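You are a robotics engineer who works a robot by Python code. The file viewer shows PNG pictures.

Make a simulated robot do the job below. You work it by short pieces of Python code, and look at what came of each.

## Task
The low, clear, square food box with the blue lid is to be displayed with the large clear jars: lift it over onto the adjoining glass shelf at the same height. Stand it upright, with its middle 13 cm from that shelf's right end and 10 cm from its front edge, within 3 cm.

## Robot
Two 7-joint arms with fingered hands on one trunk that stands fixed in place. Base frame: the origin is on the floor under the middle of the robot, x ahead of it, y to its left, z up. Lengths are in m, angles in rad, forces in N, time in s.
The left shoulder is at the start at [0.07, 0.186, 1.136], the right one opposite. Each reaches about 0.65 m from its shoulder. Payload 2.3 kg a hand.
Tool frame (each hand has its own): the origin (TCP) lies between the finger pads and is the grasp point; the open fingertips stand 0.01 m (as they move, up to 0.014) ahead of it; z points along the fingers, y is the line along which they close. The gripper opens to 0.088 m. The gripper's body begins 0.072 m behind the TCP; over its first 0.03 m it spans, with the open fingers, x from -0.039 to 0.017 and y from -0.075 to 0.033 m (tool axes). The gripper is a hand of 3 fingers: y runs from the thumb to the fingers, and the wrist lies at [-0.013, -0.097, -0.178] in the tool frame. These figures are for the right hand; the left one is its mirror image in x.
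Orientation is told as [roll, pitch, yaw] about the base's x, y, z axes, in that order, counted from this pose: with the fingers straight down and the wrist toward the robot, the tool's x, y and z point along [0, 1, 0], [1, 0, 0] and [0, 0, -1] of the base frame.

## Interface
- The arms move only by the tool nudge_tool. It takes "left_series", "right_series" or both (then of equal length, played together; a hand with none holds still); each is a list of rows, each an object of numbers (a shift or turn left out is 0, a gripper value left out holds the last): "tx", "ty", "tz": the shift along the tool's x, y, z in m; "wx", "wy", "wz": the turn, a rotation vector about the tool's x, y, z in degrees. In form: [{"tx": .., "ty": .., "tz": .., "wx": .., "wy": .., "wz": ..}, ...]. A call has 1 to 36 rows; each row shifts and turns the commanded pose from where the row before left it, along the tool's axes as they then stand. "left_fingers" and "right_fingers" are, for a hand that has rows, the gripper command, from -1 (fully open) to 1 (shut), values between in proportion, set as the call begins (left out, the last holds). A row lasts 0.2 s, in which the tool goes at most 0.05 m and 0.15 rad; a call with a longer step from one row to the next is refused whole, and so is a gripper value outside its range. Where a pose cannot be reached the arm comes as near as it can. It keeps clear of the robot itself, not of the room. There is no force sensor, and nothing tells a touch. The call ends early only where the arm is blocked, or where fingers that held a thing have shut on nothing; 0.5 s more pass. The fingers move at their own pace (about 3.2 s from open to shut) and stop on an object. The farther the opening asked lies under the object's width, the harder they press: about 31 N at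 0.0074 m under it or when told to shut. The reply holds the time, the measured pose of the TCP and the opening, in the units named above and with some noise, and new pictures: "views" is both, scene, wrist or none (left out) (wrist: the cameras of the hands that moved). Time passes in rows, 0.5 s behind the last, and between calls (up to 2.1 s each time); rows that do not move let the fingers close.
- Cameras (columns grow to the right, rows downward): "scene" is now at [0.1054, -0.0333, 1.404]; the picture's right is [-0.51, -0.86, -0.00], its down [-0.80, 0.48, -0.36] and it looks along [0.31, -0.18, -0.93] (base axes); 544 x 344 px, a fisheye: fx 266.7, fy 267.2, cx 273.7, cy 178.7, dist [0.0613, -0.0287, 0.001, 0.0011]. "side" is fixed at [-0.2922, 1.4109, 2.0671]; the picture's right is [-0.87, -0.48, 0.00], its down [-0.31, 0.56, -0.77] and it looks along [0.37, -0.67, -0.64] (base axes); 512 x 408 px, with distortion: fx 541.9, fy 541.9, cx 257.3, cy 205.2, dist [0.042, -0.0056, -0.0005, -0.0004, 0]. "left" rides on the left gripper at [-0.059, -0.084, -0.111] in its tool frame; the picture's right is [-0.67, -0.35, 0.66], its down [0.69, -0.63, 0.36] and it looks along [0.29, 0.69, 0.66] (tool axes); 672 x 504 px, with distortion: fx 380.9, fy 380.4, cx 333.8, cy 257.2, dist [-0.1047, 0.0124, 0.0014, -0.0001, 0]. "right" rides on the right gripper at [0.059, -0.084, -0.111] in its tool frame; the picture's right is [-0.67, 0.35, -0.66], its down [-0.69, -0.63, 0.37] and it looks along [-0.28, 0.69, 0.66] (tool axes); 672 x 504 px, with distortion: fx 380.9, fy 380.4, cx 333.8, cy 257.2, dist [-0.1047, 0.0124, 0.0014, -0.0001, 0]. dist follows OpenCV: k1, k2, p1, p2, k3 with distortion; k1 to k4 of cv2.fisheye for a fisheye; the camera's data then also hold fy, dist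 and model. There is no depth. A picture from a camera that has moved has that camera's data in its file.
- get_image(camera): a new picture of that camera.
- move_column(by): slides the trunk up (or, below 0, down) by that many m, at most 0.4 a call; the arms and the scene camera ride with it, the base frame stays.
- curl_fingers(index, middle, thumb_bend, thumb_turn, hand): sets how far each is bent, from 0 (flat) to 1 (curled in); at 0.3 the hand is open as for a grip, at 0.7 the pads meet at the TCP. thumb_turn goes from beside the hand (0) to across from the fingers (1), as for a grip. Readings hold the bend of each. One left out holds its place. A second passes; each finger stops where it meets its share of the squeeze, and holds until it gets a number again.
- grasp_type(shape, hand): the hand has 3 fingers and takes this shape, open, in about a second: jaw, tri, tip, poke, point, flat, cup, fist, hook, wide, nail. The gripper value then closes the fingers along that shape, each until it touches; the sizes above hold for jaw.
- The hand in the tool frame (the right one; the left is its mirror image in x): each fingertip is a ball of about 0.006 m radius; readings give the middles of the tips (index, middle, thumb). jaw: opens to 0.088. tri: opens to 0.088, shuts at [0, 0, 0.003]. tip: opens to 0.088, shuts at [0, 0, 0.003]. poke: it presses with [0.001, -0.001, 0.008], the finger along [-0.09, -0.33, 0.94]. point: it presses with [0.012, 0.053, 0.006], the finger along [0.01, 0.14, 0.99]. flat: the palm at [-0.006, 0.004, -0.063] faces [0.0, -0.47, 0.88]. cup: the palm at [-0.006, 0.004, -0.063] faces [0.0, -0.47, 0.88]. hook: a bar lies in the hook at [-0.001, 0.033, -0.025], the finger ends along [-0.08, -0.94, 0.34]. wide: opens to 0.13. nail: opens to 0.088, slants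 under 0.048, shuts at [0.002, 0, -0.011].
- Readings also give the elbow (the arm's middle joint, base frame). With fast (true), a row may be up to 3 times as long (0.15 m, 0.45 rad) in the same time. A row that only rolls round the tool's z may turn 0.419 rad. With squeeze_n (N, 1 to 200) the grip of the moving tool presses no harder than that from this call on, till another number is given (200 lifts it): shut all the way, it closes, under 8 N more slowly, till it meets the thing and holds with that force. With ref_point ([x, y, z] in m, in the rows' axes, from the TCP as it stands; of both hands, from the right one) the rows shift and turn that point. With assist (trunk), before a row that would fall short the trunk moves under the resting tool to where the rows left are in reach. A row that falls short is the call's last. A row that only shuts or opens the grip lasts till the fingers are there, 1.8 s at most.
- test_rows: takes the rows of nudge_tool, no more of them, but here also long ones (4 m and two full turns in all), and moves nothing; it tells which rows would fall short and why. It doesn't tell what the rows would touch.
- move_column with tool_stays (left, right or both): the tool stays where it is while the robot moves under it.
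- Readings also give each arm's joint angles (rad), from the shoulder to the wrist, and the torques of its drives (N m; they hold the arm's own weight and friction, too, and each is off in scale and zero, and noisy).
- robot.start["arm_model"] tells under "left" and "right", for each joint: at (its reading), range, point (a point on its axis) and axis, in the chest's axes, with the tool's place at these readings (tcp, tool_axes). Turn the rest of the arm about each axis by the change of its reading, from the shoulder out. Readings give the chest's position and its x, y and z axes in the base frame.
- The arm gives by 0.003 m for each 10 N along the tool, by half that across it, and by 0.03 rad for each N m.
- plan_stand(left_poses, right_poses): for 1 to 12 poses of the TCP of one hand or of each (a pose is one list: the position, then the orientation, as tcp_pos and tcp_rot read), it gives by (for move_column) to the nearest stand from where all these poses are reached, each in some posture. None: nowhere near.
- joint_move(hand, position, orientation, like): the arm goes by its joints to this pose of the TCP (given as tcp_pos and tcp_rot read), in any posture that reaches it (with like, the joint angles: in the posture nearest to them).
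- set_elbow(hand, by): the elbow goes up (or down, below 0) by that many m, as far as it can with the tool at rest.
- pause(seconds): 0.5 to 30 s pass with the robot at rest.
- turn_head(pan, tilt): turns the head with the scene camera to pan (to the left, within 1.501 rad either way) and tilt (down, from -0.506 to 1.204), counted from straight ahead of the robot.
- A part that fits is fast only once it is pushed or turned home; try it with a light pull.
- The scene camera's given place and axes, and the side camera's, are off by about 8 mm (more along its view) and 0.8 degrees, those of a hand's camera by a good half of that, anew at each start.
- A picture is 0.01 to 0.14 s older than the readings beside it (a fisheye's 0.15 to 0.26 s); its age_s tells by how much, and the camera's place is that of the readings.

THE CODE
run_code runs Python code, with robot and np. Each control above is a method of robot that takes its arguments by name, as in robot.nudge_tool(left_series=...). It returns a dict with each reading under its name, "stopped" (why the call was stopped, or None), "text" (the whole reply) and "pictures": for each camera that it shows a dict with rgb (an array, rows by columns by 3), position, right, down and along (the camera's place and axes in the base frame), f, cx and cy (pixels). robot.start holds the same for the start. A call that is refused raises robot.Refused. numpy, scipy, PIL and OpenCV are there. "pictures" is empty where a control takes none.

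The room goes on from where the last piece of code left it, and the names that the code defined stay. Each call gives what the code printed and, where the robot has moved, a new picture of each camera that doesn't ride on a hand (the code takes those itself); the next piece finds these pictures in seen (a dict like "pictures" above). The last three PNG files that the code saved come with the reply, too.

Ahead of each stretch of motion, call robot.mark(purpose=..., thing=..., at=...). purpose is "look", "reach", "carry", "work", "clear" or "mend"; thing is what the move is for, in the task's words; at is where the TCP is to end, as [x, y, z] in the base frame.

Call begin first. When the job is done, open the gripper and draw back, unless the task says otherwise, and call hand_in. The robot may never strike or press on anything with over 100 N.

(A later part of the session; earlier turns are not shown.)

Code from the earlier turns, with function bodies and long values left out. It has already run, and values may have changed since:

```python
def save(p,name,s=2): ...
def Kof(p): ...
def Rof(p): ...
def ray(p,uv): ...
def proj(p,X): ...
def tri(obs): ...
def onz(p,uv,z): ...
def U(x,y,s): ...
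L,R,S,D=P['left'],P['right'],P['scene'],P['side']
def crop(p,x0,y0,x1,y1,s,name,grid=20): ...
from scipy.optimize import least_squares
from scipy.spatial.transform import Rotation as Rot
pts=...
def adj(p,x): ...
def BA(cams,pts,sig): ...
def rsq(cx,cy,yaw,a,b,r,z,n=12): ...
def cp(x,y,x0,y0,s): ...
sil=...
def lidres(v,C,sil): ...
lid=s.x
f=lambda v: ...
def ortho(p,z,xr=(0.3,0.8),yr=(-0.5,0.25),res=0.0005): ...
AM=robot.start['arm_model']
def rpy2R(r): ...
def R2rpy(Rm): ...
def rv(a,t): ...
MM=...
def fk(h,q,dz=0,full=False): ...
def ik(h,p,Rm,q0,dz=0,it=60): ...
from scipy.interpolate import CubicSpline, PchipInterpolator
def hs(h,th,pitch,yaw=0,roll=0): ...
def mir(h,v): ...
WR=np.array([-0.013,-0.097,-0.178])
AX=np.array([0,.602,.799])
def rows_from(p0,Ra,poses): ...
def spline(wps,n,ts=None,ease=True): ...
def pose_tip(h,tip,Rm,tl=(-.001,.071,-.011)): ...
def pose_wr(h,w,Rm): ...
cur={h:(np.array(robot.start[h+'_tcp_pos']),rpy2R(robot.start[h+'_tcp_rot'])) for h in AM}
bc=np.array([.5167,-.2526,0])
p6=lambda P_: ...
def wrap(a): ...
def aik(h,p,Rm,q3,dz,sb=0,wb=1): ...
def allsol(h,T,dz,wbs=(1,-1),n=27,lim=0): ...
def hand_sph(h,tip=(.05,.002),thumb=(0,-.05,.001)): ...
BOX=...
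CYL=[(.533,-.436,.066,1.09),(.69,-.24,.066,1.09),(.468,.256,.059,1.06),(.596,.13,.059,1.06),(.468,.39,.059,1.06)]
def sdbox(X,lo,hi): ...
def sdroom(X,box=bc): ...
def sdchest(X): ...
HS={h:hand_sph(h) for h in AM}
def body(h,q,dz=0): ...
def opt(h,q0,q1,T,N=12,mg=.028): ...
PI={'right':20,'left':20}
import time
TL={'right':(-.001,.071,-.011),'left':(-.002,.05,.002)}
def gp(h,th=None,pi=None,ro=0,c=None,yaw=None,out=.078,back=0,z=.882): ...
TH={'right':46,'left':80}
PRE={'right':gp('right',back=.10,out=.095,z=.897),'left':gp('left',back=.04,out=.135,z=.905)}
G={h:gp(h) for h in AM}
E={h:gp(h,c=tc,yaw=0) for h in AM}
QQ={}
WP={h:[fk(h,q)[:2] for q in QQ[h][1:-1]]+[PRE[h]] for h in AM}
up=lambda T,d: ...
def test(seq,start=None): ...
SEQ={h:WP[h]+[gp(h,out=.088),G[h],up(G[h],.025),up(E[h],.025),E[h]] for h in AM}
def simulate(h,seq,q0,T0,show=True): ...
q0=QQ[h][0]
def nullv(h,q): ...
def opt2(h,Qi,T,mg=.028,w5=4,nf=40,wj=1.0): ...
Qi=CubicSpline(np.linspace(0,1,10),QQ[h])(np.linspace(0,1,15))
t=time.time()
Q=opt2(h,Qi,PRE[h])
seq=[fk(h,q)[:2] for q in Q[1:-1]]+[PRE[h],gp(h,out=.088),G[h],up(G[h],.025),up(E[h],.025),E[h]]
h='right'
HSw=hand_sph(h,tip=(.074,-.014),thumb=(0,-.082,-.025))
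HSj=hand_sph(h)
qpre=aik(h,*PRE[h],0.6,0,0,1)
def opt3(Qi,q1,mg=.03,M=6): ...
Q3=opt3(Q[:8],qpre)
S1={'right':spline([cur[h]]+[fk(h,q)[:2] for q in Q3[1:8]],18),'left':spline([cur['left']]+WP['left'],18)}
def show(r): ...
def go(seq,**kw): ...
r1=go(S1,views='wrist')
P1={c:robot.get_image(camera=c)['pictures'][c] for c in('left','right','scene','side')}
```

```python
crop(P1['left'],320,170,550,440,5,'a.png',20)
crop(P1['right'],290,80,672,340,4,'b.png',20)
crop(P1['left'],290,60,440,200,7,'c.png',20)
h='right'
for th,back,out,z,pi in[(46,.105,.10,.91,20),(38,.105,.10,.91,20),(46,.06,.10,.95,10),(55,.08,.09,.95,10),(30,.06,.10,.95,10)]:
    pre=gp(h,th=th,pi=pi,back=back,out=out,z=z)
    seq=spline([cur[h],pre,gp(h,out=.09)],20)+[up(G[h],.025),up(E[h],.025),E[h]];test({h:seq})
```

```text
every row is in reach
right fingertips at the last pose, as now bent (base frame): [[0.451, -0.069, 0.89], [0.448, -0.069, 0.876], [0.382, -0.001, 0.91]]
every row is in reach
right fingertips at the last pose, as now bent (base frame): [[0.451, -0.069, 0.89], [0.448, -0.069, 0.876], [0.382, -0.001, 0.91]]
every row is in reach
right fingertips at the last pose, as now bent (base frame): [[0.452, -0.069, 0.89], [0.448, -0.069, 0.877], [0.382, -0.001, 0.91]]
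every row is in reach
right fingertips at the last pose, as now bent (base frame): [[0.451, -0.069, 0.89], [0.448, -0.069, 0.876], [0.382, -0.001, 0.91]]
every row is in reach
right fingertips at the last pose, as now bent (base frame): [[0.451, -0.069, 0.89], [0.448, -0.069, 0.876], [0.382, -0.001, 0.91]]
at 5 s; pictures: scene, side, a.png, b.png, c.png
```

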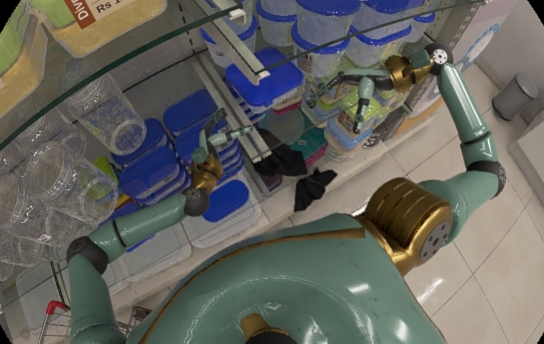

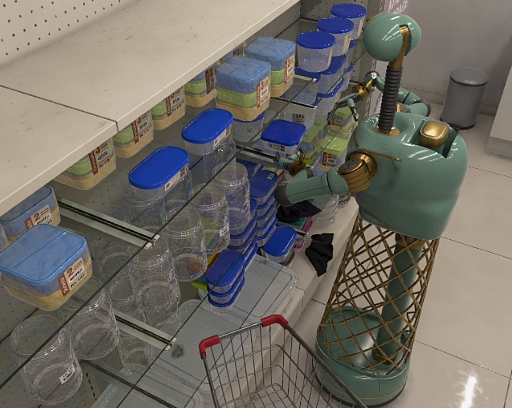

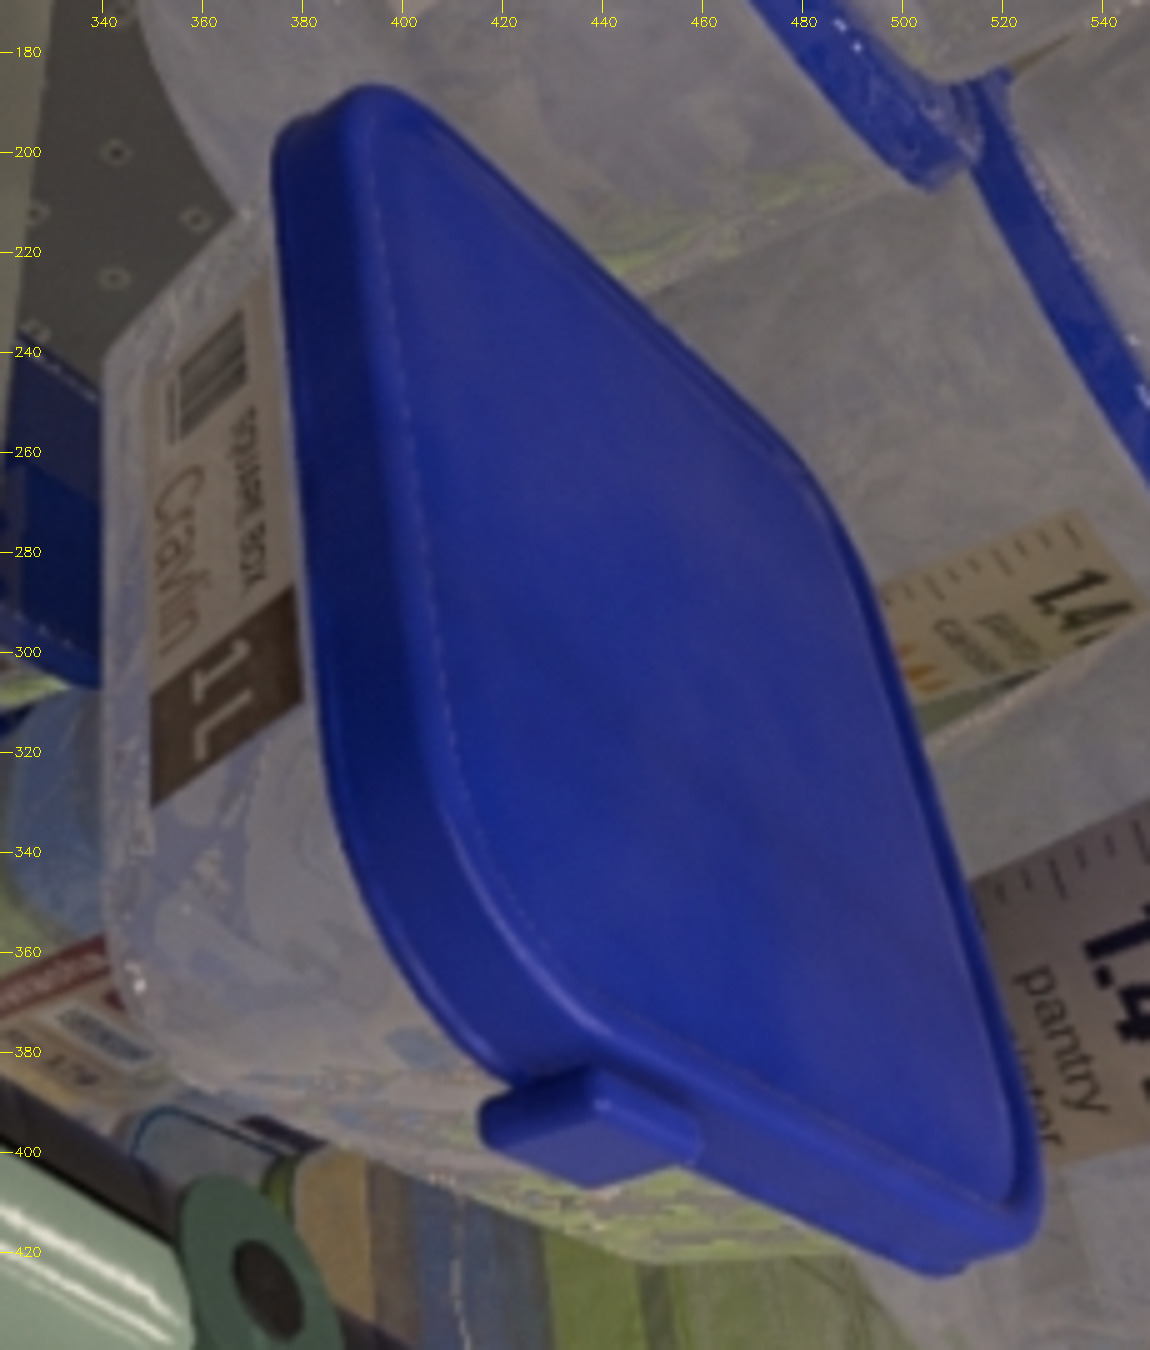

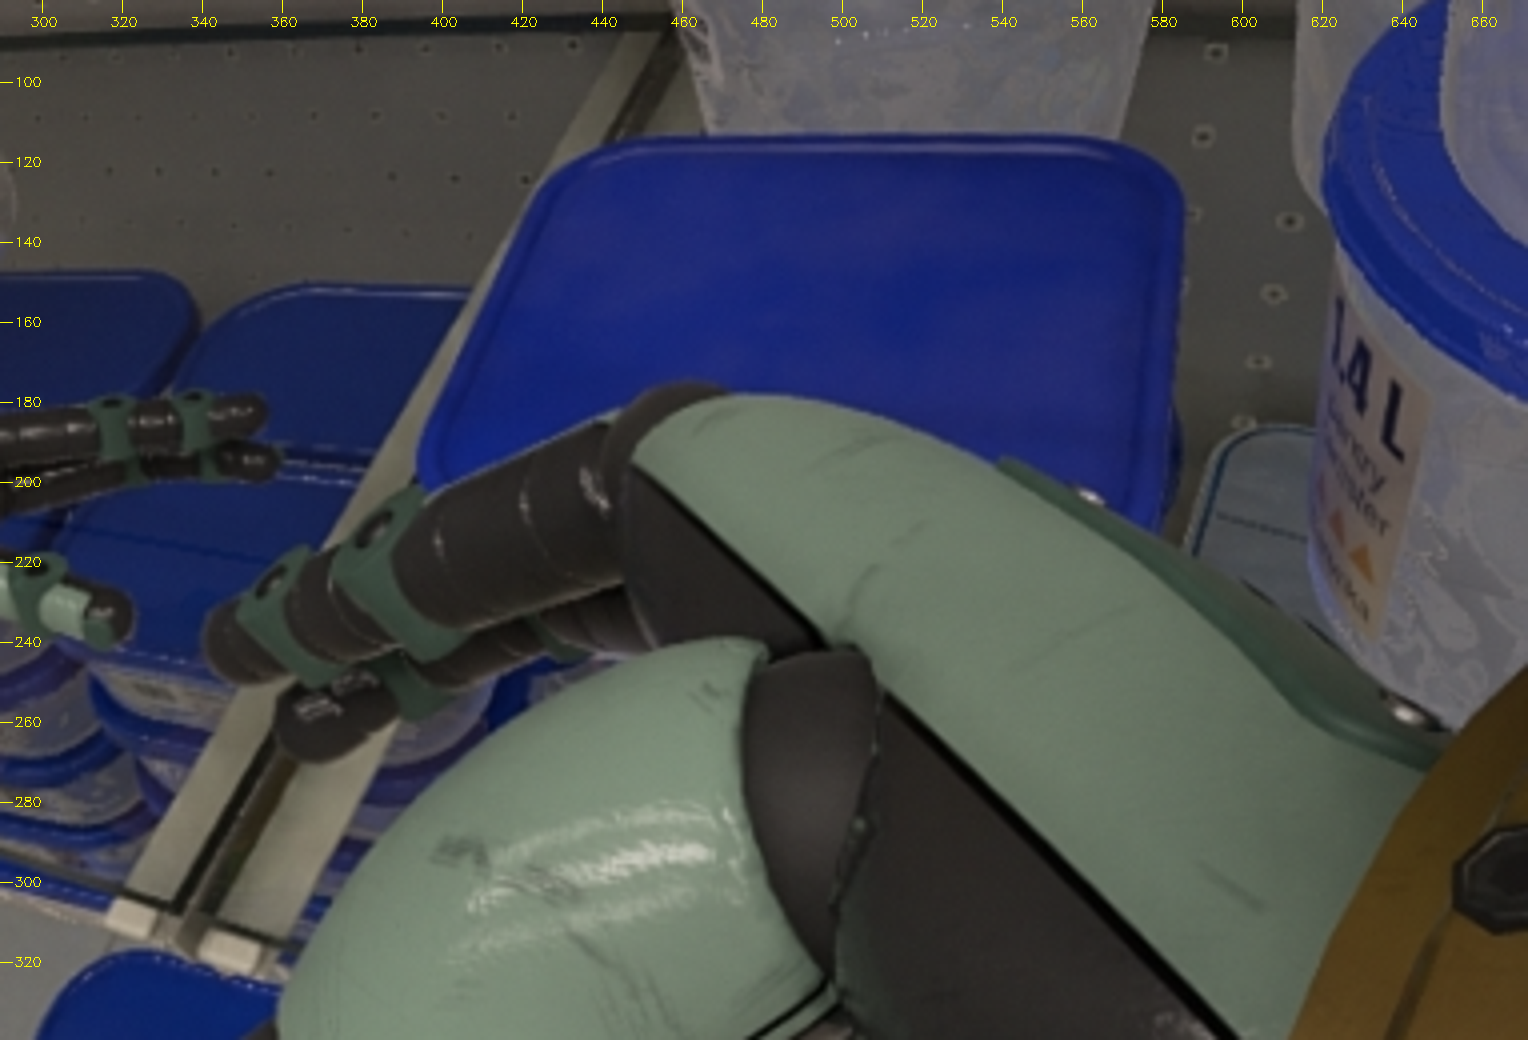

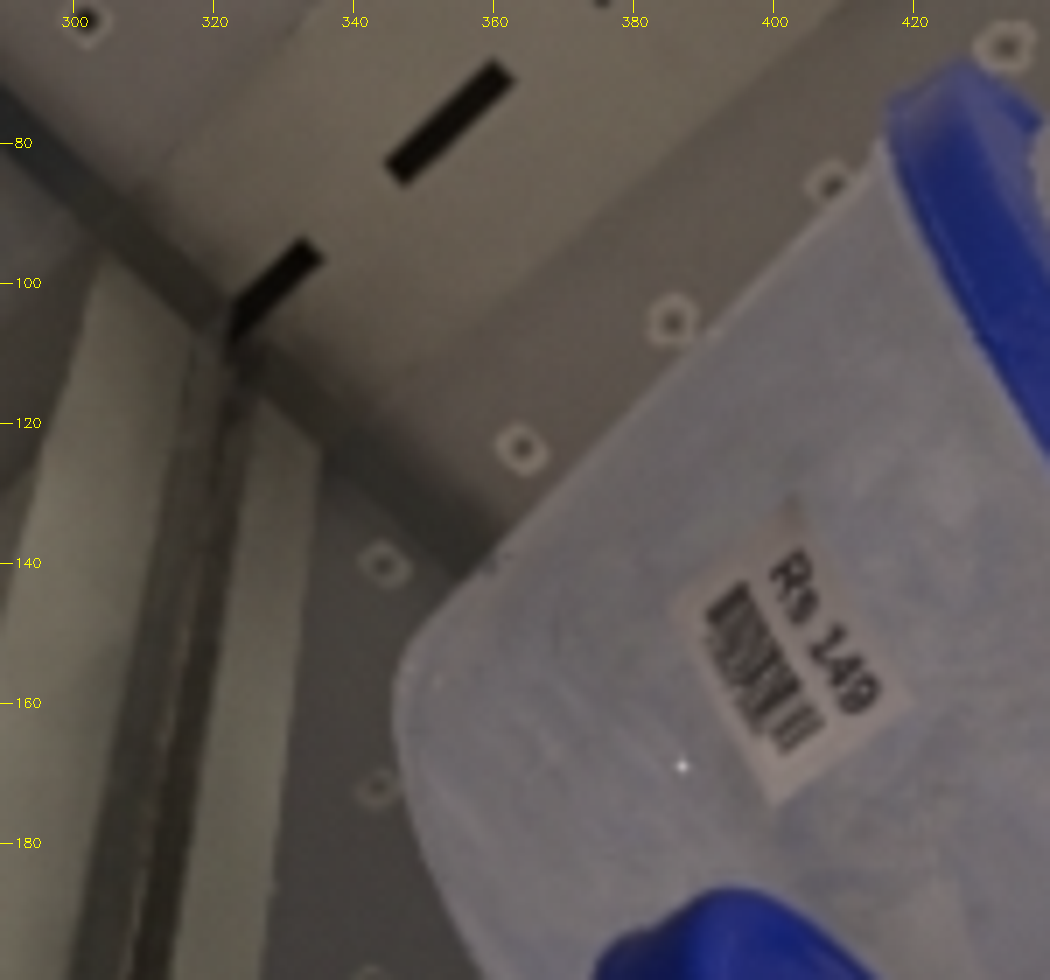

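```python
from scipy.spatial import ConvexHull
V={'L':(L,'l'),'R':(R,'r'),'S':(S,'s'),'D':(D,'d'),'L1':(P1['left'],'l'),'R1':(P1['right'],'r'),'S1':(P1['scene'],'s')}
def adjc(p,x):
    M=Rof(p).T;return adj(p,np.r_[M@x[:3],M@x[3:]])
pts['clipL']['R1']=cp(131,916,290,80,4);pts['clipR']['R1']=cp(231,950,290,80,4);pts['clipUR']['R1']=U(387,112,2)
pts['canlab']['L1']=cp(788,652,290,60,7)
pts['slot']={'L1':cp(450,122,290,60,7),'L':U(800,173,2)}
pts['slot2']={'L1':U(766,101,2),'L':U(772,140,2)}
pts['clipL']['S1']=U(770,480,3);pts['clipR']['S1']=U(801,463,3)
def tips(r,h): return np.array(r[h+'_tcp_pos'])+np.array(r[h+'_fingertips'])@rpy2R(r[h+'_tcp_rot']).T
tl,tr=tips(r1,'left'),tips(r1,'right')
known=[('R1',tl[0],cp(249,413,290,80,4)),('R1',tl[1],cp(262,463,290,80,4)),('R1',tl[2],cp(108,611,290,80,4)),
('R1',tr[0],cp(245,643,290,80,4)),('R1',tr[1],cp(315,723,290,80,4)),('L1',tl[0],U(617,502,2)),('L1',tl[1],U(581,546,2)),('S1',tr[2],U(1069,389,3)),('S1',tl[2],U(751,388,3))]
sil['L1']=[cp(x,y,320,170,5) for x,y in[(380,85),(500,172),(650,308),(800,455),(870,590),(950,820),(1020,1050),(1045,1190),(940,1277),(800,1220),(430,1015),(345,850),(310,650),(285,370),(272,170)]]
sil['R1']=[cp(x,y,290,80,4) for x,y in[(420,450),(470,335),(535,195),(640,139),(850,134),(1080,134),(1160,165),(1185,230),(1175,380),(1163,500)]]
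bsil={'L1':[cp(x,y,320,170,5) for x,y in[(225,228),(160,295),(104,380),(101,600),(103,850),(125,1000),(200,1090),(350,1155),(550,1230),(660,1262),(800,1257)]],
'L':[cp(x,y,460,0,6) for x,y in[(290,815),(450,895),(660,988),(800,897),(950,745),(1100,575),(1145,490)]],
'R':[cp(x,y,0,190,5) for x,y in[(728,580),(750,630),(950,775),(1130,892)]]}
def hullres(p,X,qs):
    H=ConvexHull(proj(p,X)).equations;return list((np.array(qs)@H[:,:2].T+H[:,2]).max(1))
def boxpts(b):
    cx,cy,yaw,a,bb,r,z,hh,i1,i2,z0=b
    return np.r_[rsq(cx,cy,yaw,a-.002,bb-.002,r-.002,z),rsq(cx,cy,yaw,a,bb,r,z-.002),rsq(cx,cy,yaw,a,bb,r,z-hh)],np.r_[rsq(cx,cy,yaw,a-i1,bb-i1,r-i1,z-hh),rsq(cx,cy,yaw,a-i2,bb-i2,r-i1-.002,z0+.004),rsq(cx,cy,yaw,a-i2-.004,bb-i2-.004,r-i1-.005,z0)]
cn=['l','r','s','d'];vn=list(V);pn=list(pts);sg={'l':.6,'r':.6,'s':1,'d':1}
X0=np.array([tri([(V[c][0],uv) for c,uv in pts[n].items()])[0] for n in pn])
def unpack(v):
    e=dict(zip(cn,v[:24].reshape(4,6)));k=24+6*len(vn);j=dict(zip(vn,v[24:k].reshape(-1,6)))
    return e,j,{n:adjc(V[n][0],e[V[n][1]]+j[n]) for n in vn},v[k:k+11],v[k+11:].reshape(-1,3)
def res(v):
    e,j,cs,b,X=unpack(v);r=[]
    for i,n in enumerate(pn):
        for c,uv in pts[n].items(): r+=list((proj(cs[c],X[i])[0]-uv)/.7)
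    for c,Xk,uv in known:r+=list((proj(cs[c],Xk)[0]-uv)/1.2)
    A,B=boxpts(b)
    for c in sil:r+=[x/.7 for x in hullres(cs[c],A,sil[c])]
    for c in bsil:r+=hullres(cs[c],B,bsil[c])
    for c in cn:r+=list(e[c][:3]/(.006*sg[c]))+list(e[c][3:]/(.009*sg[c]))
    for n in vn:r+=list(j[n][:3]/.0006)+list(j[n][3:]/.0015)
    return np.array(r)
s=least_squares(res,np.r_[np.zeros(24+6*len(vn)),lid,.004,.012,.85,X0.ravel()],loss='soft_l1',x_scale=.01,max_nfev=30)
EE,jj,CS,BB,X=unpack(s.x);print({k:v.round(4) for k,v in EE.items()});print('box',BB.round(4),s.fun.std(),np.abs(s.fun).max())
for n,x in zip(pn,X):print(n,x.round(4))
for c,Xk,uv in known:print(c,(proj(CS[c],Xk)[0]-uv).round(1))
```

```text
{'l': array([ 0.0015, -0.0027,  0.0044,  0.0013,  0.0031,  0.0037]), 'r': array([-0.0015,  0.0012, -0.0058, -0.0033,  0.0037,  0.0001]), 's': array([ 0.0008, -0.0007, -0.002 ,  0.0008,  0.0031,  0.0087]), 'd': array([ 0.0008,  0.0013,  0.0022,  0.0001, -0.0015,  0.0108])}
box [ 0.5106 -0.2522  0.0697  0.074   0.0784  0.0296  0.9246  0.0128  0.0046  0.0099  0.8657] 0.5527992248452642 1.7235234592563335
clipL [ 0.3457 -0.1339  0.8595]
clipR [ 0.3452 -0.1637  0.8603]
clipUR [ 0.3454 -0.1641  1.1163]
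clipUL [ 0.348  -0.1354  1.231 ]
clipLL [ 0.3469 -0.1347  0.5122]
clipLR [ 0.3456 -0.1644  0.5184]
tab [ 0.4315 -0.219   0.911 ]
teal [ 0.523  -0.4327  0.3856]
lab [ 0.4955 -0.1142  0.7974]
canlab [ 0.6285 -0.1915  0.927 ]
brUL [ 0.3536 -0.1408  1.2067]
stain [0.4837 0.5815 0.5211]
cloth [ 0.3197 -0.2807  0.16  ]
cloth2 [ 0.3624 -0.5639  0.1865]
slot [ 0.7506 -0.149   0.9081]
slot2 [ 0.7508 -0.1491  0.9478]
R1 [-0.   0.4]
R1 [ 0.5 -1. ]
R1 [0.6 1.6]
R1 [-0.5  0. ]
R1 [-0.9 -1.4]
L1 [-1.   1.6]
L1 [ 0.8 -2. ]
S1 [1.1 1.6]
S1 [-0.1 -0.4]
at 5 s; pictures: none, as the robot has not moved
```

```python
bc=np.array([BB[0],BB[1],0]);by=BB[2];tc=np.array([.452,-.016,0])
robot.mark(purpose='reach',thing='square food box with the blue lid',at=[float(x) for x in gp('right',out=.083,z=.89)[0]])
r2=robot.curl_fingers(index=.12,middle=.12,thumb_bend=.05,hand='right');show(r2)
```

```text
stopped: None t 5.5 chest [0.0045, -0.0028, 1.1362]
left [0.4222, -0.1311, 0.9242] [-1.503, 0.344, 0.253] err [-0.0002 -0.0007  0.0004] 
  q [1.077, 0.26, 1.335, 1.705, -0.438, 0.831, 0.372] el [0.2645, 0.2228, 1.0223] 
  tau [3.82, -0.49, 2.65, 0.83, -0.31, 0.08, -0.04] bend [0.3, 0.3, 0.3, 0.97] [[-0.0049, 0.0488, 0.0013], [0.0086, 0.0505, 0.0032], [-0.0003, -0.0505, 0.0009]]
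right [0.2719, -0.2528, 1.0373] [1.04, 0.24, 0.218] err [-0.0009  0.0014  0.0009] 
  q [2.464, 2.004, 1.002, 1.953, -0.904, -1.449, 0.405] el [0.0306, -0.4026, 1.0673] 
  tau [1.66, -3.81, 2.58, 0.44, 0.4, 0.32, -0.03] bend [0.14, 0.12, 0.16, 0.97] [[0.0076, 0.0667, -0.007], [-0.0091, 0.074, -0.0047], [-0.0012, -0.0613, -0.0031]]
at 6 s; pictures: scene, side
```

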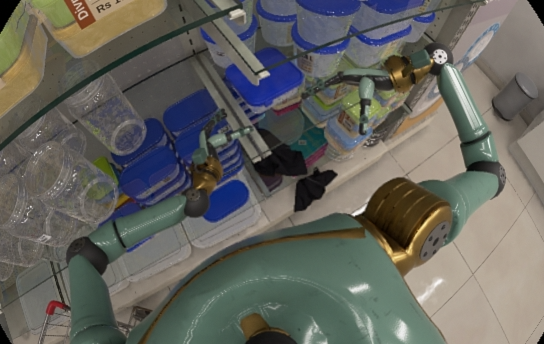

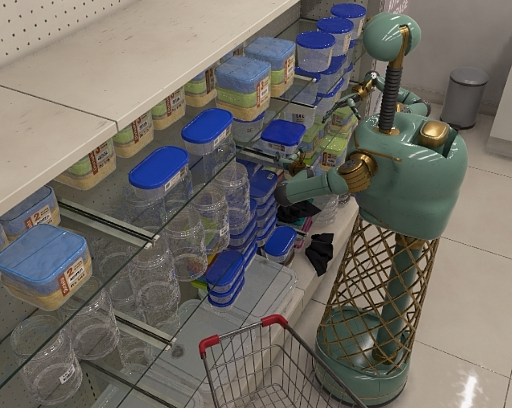

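```python
r=robot.get_image(camera='right');print(r['text']);save(r['pictures']['right'],'right.png',2)
r=robot.test_rows(right_series=[{'tx':0}]);print(r['text'])
t_=np.array(r['right fingertips at the last pose, as now bent (base frame)']);print((t_-cur['right'][0])@cur['right'][1])
crop(robot.get_image(camera='scene')['pictures']['scene'],280,30,470,150,7,'a.png',20)
```

```text
taken
every row is in reach
right fingertips at the last pose, as now bent (base frame): [[0.338, -0.241, 1.031], [0.343, -0.247, 1.014], [0.215, -0.269, 1.051]]
[[ 0.00857033  0.06593891 -0.00611241]
 [-0.00845469  0.07346168 -0.00422655]
 [-0.00098691 -0.06135643 -0.00192244]]
at 6 s; pictures: scene, side, right.png, a.png
```

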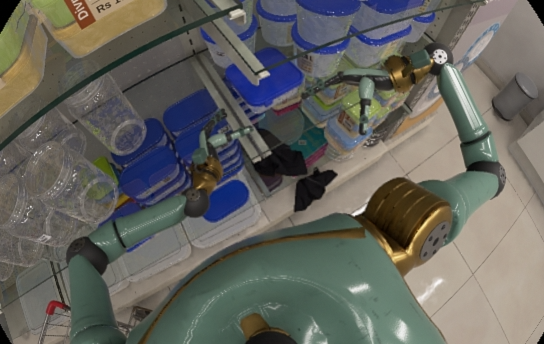

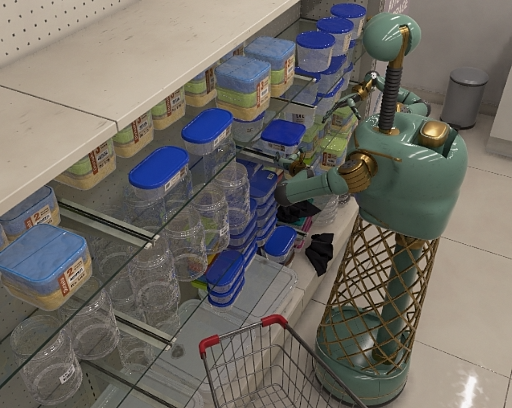

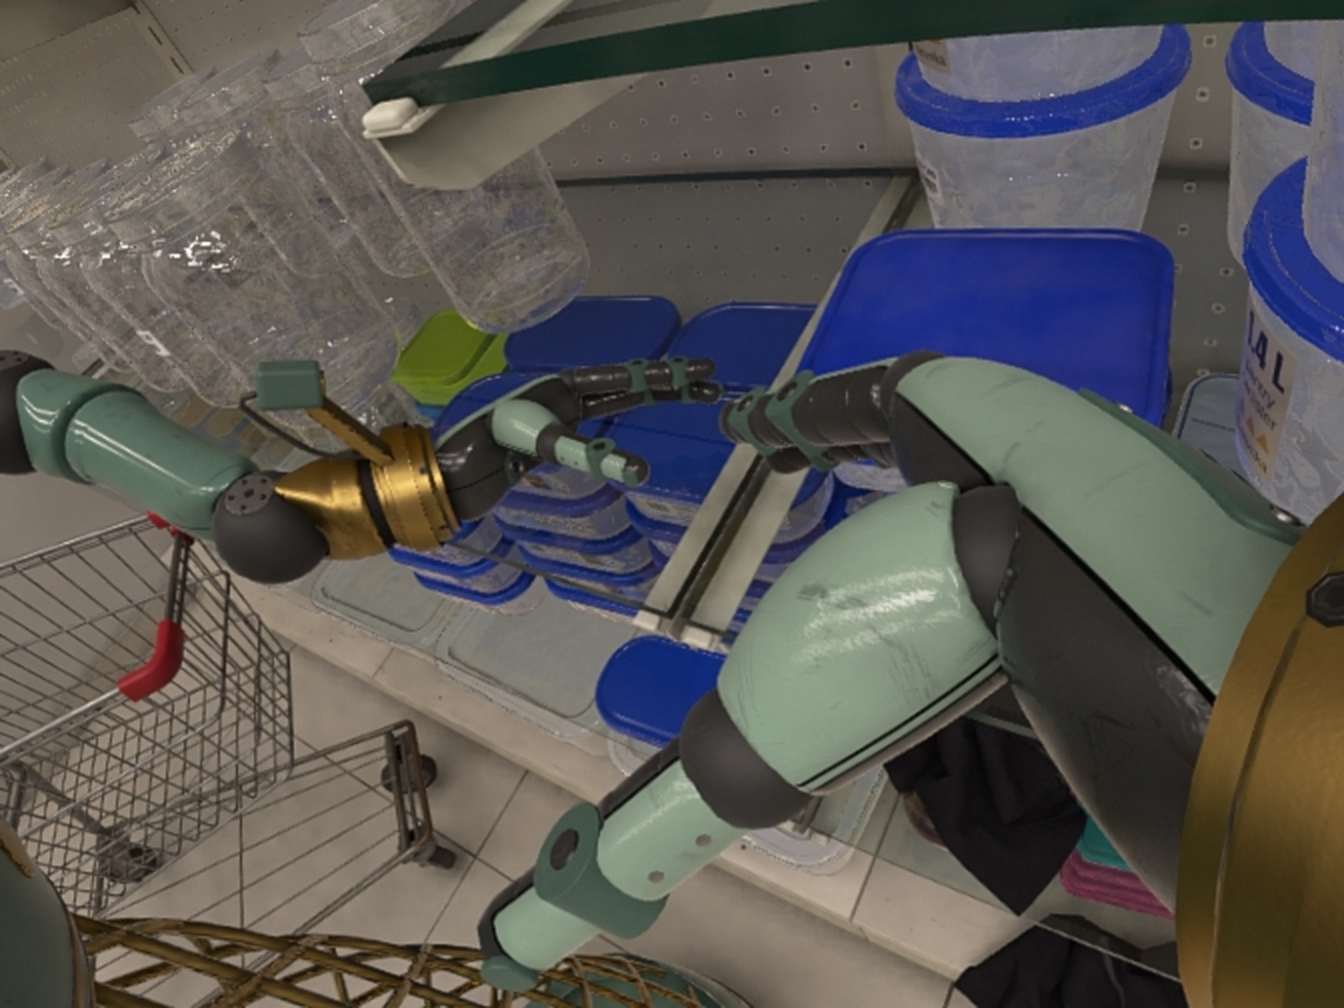

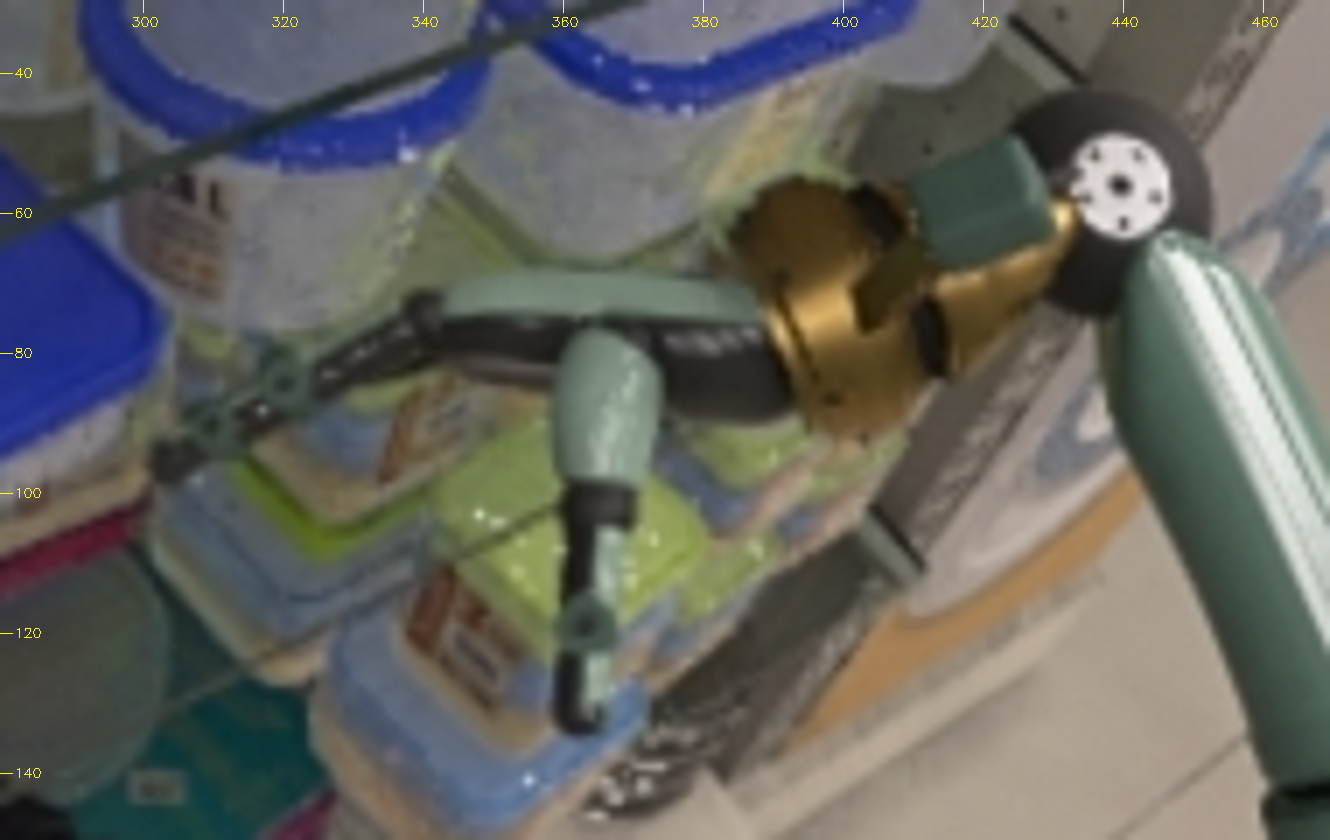

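```python
BOX[6]=([.340,-.78,.8],[.76,.75,.863]);BOX[0]=([.34,-.78,1.107],[.76,-.15,1.118]);BOX[1]=([.34,-.175,1.082],[.76,-.149,1.11])
CYL[0]=(.528,-.434,.066,1.09);CYL[1]=(.683,-.24,.066,1.09);CYL[2]=(.464,.252,.059,1.07);CYL[3]=(.59,.127,.059,1.07)
def sdfood(X,c,yaw):
    Y=(X-c)@Rot.from_euler('z',yaw).as_matrix();o=[]
    for a,b,r,z0,z1 in((.074,.0784,.0296,.9118,.9246),(.0675,.072,.024,.863,.912)):
        d=np.abs(Y[:,:2])-[a-r,b-r];d2=np.linalg.norm(np.maximum(d,0),axis=1)+np.minimum(d.max(1),0)-r
        e=np.c_[d2,np.maximum(z0-X[:,2],X[:,2]-z1)];o.append(np.linalg.norm(np.maximum(e,0),axis=1)+np.minimum(e.max(1),0))
    return np.min(o,0)
def hand2(h,ft):
    ft=mir(h,ft);s=[[*WR,.03]]
    for t,r in((.05,.031),(.08,.033)): s.append([*(WR+AX*t),r])
    for y,z in((-.03,-.1),(-.005,-.085),(.015,-.075)):
        for x in(.004,-.012):s.append([x,y,z,.014])
    for k,x in enumerate((.008,-.012)):
        for u in np.linspace(0,1,6): s.append([*(np.array([x,.03,-.068])*(1-u)+u*ft[k]),.01-.004*u])
    for u in np.linspace(0,1,6): s.append([*(np.array([.003,-.022,-.078])*(1-u)+u*ft[2]),.015-.008*u])
    s.append([.063,-.094,-.121,.022]);s=np.array(s);return mir(h,s[:,:3]),s[:,3]
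HS={h:hand2(h,r2[h+'_fingertips']) for h in AM}
def clr(h,seq,c=None,yaw=None):
    for p,Rm in seq:
        X=p+HS[h][0]@Rm.T;rr=HS[h][1];a=sdroom(X,None)-rr;b=sdfood(X,bc if c is None else c,by if yaw is None else yaw)-rr
        print(h,p.round(3),'room %.3f (%d) box %.3f (%d) chest %.3f'%(a.min(),a.argmin(),b.min(),b.argmin(),(sdchest(X)-rr).min()))
TL['right']=(-.001,.070,-.006);TH['right']=50;PI['right']=15
G={'right':gp('right',ro=12,out=.083,back=-.002,z=.887),'left':gp('left',out=.079,z=.889)}
A={'right':spline([cur['right'],gp('right',th=50,pi=18,ro=6,back=.095,out=.09,z=.925),gp('right',ro=11,back=.035,out=.093,z=.894),G['right']],16),
   'left':spline([cur['left'],gp('left',out=.1,back=.008,z=.891),G['left']],16)}
for h in A:clr(h,A[h][3::1] if h=='right' else A[h][7::2])
def rigid(T,c0,c1,dyaw):
    Rz=Rot.from_euler('z',dyaw).as_matrix();return c1+Rz@(T[0]-c0),Rz@T[1]
E={h:rigid(G[h],bc,tc,-by) for h in AM}
print(allsol('right',G['right'],0,wbs=(1,),n=12).round(2))
test({h:A[h]+[up(G[h],.025),up(E[h],.025),E[h]] for h in AM});
```

```text
right [ 0.281 -0.276  1.021] room 0.053 (9) box 0.108 (20) chest 0.177
right [ 0.288 -0.282  1.014] room 0.062 (9) box 0.100 (20) chest 0.181
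right [ 0.297 -0.287  1.006] room 0.071 (9) box 0.091 (20) chest 0.186
right [ 0.307 -0.292  0.996] room 0.081 (7) box 0.080 (20) chest 0.192
right [ 0.32  -0.296  0.986] room 0.091 (20) box 0.069 (20) chest 0.201
right [ 0.334 -0.299  0.975] room 0.079 (20) box 0.058 (20) chest 0.211
right [ 0.349 -0.301  0.964] room 0.066 (20) box 0.046 (20) chest 0.222
right [ 0.364 -0.302  0.953] room 0.054 (20) box 0.035 (20) chest 0.233
right [ 0.381 -0.303  0.941] room 0.041 (20) box 0.024 (20) chest 0.243
right [ 0.406 -0.302  0.927] room 0.027 (20) box 0.011 (14) chest 0.252
right [ 0.432 -0.302  0.917] room 0.017 (20) box 0.011 (14) chest 0.264
right [ 0.453 -0.297  0.913] room 0.012 (20) box 0.011 (14) chest 0.270
right [ 0.47  -0.29   0.911] room 0.009 (20) box 0.005 (20) chest 0.273
left [ 0.444 -0.154  0.912] room 0.018 (20) box 0.028 (14) chest 0.113
left [ 0.45  -0.162  0.91 ] room 0.016 (20) box 0.021 (14) chest 0.119
left [ 0.454 -0.17   0.909] room 0.014 (20) box 0.013 (20) chest 0.123
left [ 0.458 -0.178  0.908] room 0.014 (20) box 0.005 (20) chest 0.127
left [ 0.46  -0.183  0.908] room 0.014 (20) box -0.000 (20) chest 0.129
[[ 0.11  0.24 -2.55  1.52  1.32  0.97 -2.51  0.02  0.11 -0.25  0.92]
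 [ 0.42 -0.06 -2.09  1.52  0.95  1.38 -2.72  0.28  0.17 -0.19  0.93]
 [ 1.13 -0.1  -1.16  1.52  0.12  1.79  2.89  0.11  0.27 -0.19  1.03]
 [ 1.46  0.15 -0.7   1.52 -0.4   1.72  2.45  0.28  0.29 -0.23  1.09]
 [ 1.68  0.56 -0.23  1.52 -0.91  1.41  2.05  0.6   0.26 -0.31  1.14]
 [ 1.68  0.97  0.23  1.52 -1.27  1.02  1.84  0.98  0.21 -0.37  1.13]
 [ 1.47  1.18  0.7   1.52 -1.48  0.77  1.78  0.99  0.17 -0.39  1.11]
 [ 1.14  1.26  1.16  1.52 -1.63  0.62  1.78  0.99  0.15 -0.4   1.09]
 [ 0.78  1.28  1.62  1.52 -1.76  0.51  1.8   0.94  0.13 -0.4   1.08]
 [ 0.43  1.25  2.09  1.52 -1.95  0.39  1.88  0.48  0.12 -0.4   1.06]
 [ 0.12  1.15  2.55  1.52 -2.38  0.26  2.17  0.02  0.1  -0.39  1.03]]
every row is in reach
left fingertips at the last pose, as now bent (base frame): [[0.453, 0.064, 0.896], [0.449, 0.063, 0.883], [0.359, 0.047, 0.925]]
right fingertips at the last pose, as now bent (base frame): [[0.453, -0.099, 0.897], [0.455, -0.099, 0.878], [0.364, -0.014, 0.93]]
at 6 s; pictures: scene, side
```

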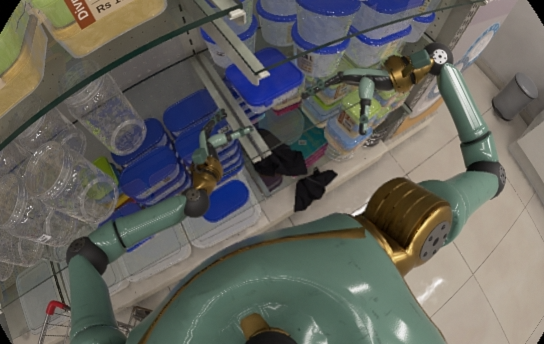

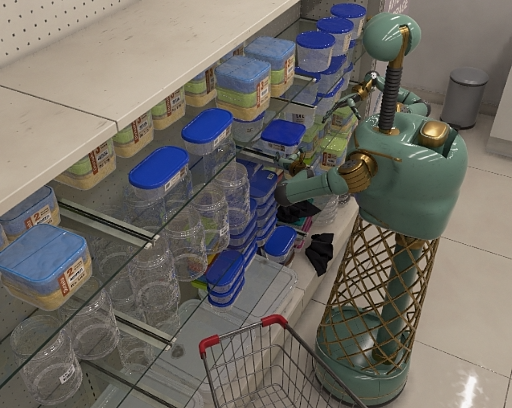

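```python
A['right']=spline([cur['right'],gp('right',th=50,pi=17,ro=7,back=.095,out=.095,z=.925),gp('right',ro=11,back=.035,out=.095,z=.895),G['right']],16)
t=test({h:A[h]+[up(G[h],.025),up(E[h],.025),E[h]] for h in AM})
if t['text'].startswith('every'):
    robot.mark(purpose='reach',thing='square food box with the blue lid',at=[float(x) for x in G['right'][0]])
    r3=go(A,squeeze_n=10);print(r3['text'][-400:])
    P3={c:robot.get_image(camera=c)['pictures'][c] for c in('left','right','scene','side')}
    save(P3['left'],'left.png',2);save(P3['right'],'right.png',2);crop(P3['scene'],180,20,400,200,6,'scene.png')
```

```text
every row is in reach
left fingertips at the last pose, as now bent (base frame): [[0.453, 0.064, 0.896], [0.449, 0.063, 0.883], [0.359, 0.047, 0.925]]
right fingertips at the last pose, as now bent (base frame): [[0.453, -0.098, 0.897], [0.455, -0.099, 0.878], [0.363, -0.014, 0.93]]
stopped: None t 11.5 chest [0.0056, -0.0038, 1.1375]
left [0.4599, -0.1844, 0.9087] [-1.508, 0.342, 0.259] err [ 0.0002 -0.0012  0.0009] 
  q [1.028, -0.017, 1.396, 1.236, -0.478, 0.646, 0.426] el [0.2647, 0.1586, 1.0159] 
  tau [4.16, -0.71, 2.33, 0.97, -0.26, 0.18, -0.06] bend [0.3, 0.3, 0.3, 0.97] [[-0.0049, 0.0488, 0.0013], [0.0086, 0.0505, 0.0032], [-0.0003, -0.0505, 0.0009]]
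right [0.4702, -0.2888, 0.9107] [1.557, 0.329, -0.658] err [ 0.0003  0.001  -0.0001] 
  q [1.641, 1.094, 0.401, 1.564, 1.78, -0.906, -1.374] el [0.1844, -0.3846, 1.1249] 
  tau [5.09, 0.15, 1.84, -0.12, -0.02, -0.49, -0.08] bend [0.11, 0.12, 0.08, 0.97] [[0.0077, 0.0708, -0.01], [-0.0089, 0.0749, -0.0051], [-0.001, -0.0624, -0.0055]]
 1.84, -0.12, -0.02, -0.49, -0.08]
right_elbow: [0.1844, -0.3846, 1.1249]
left joints allow a turn about the tool's z of: [0.873, -0.698]
right joints allow a turn about the tool's z of: [1.745, -1.047]
trunk travel left (down, up): [-0.694, 0.146]
chest position: [0.0056, -0.0038, 1.1375]
chest axes: [[1.0, 0.0, -0.0048], [0.0, 1.0, 0.0033], [0.0048, -0.0033, 1.0]]
head pan, tilt: [-0.539, 1.201]
at 12 s; pictures: scene, side, left.png, right.png, scene.png
```

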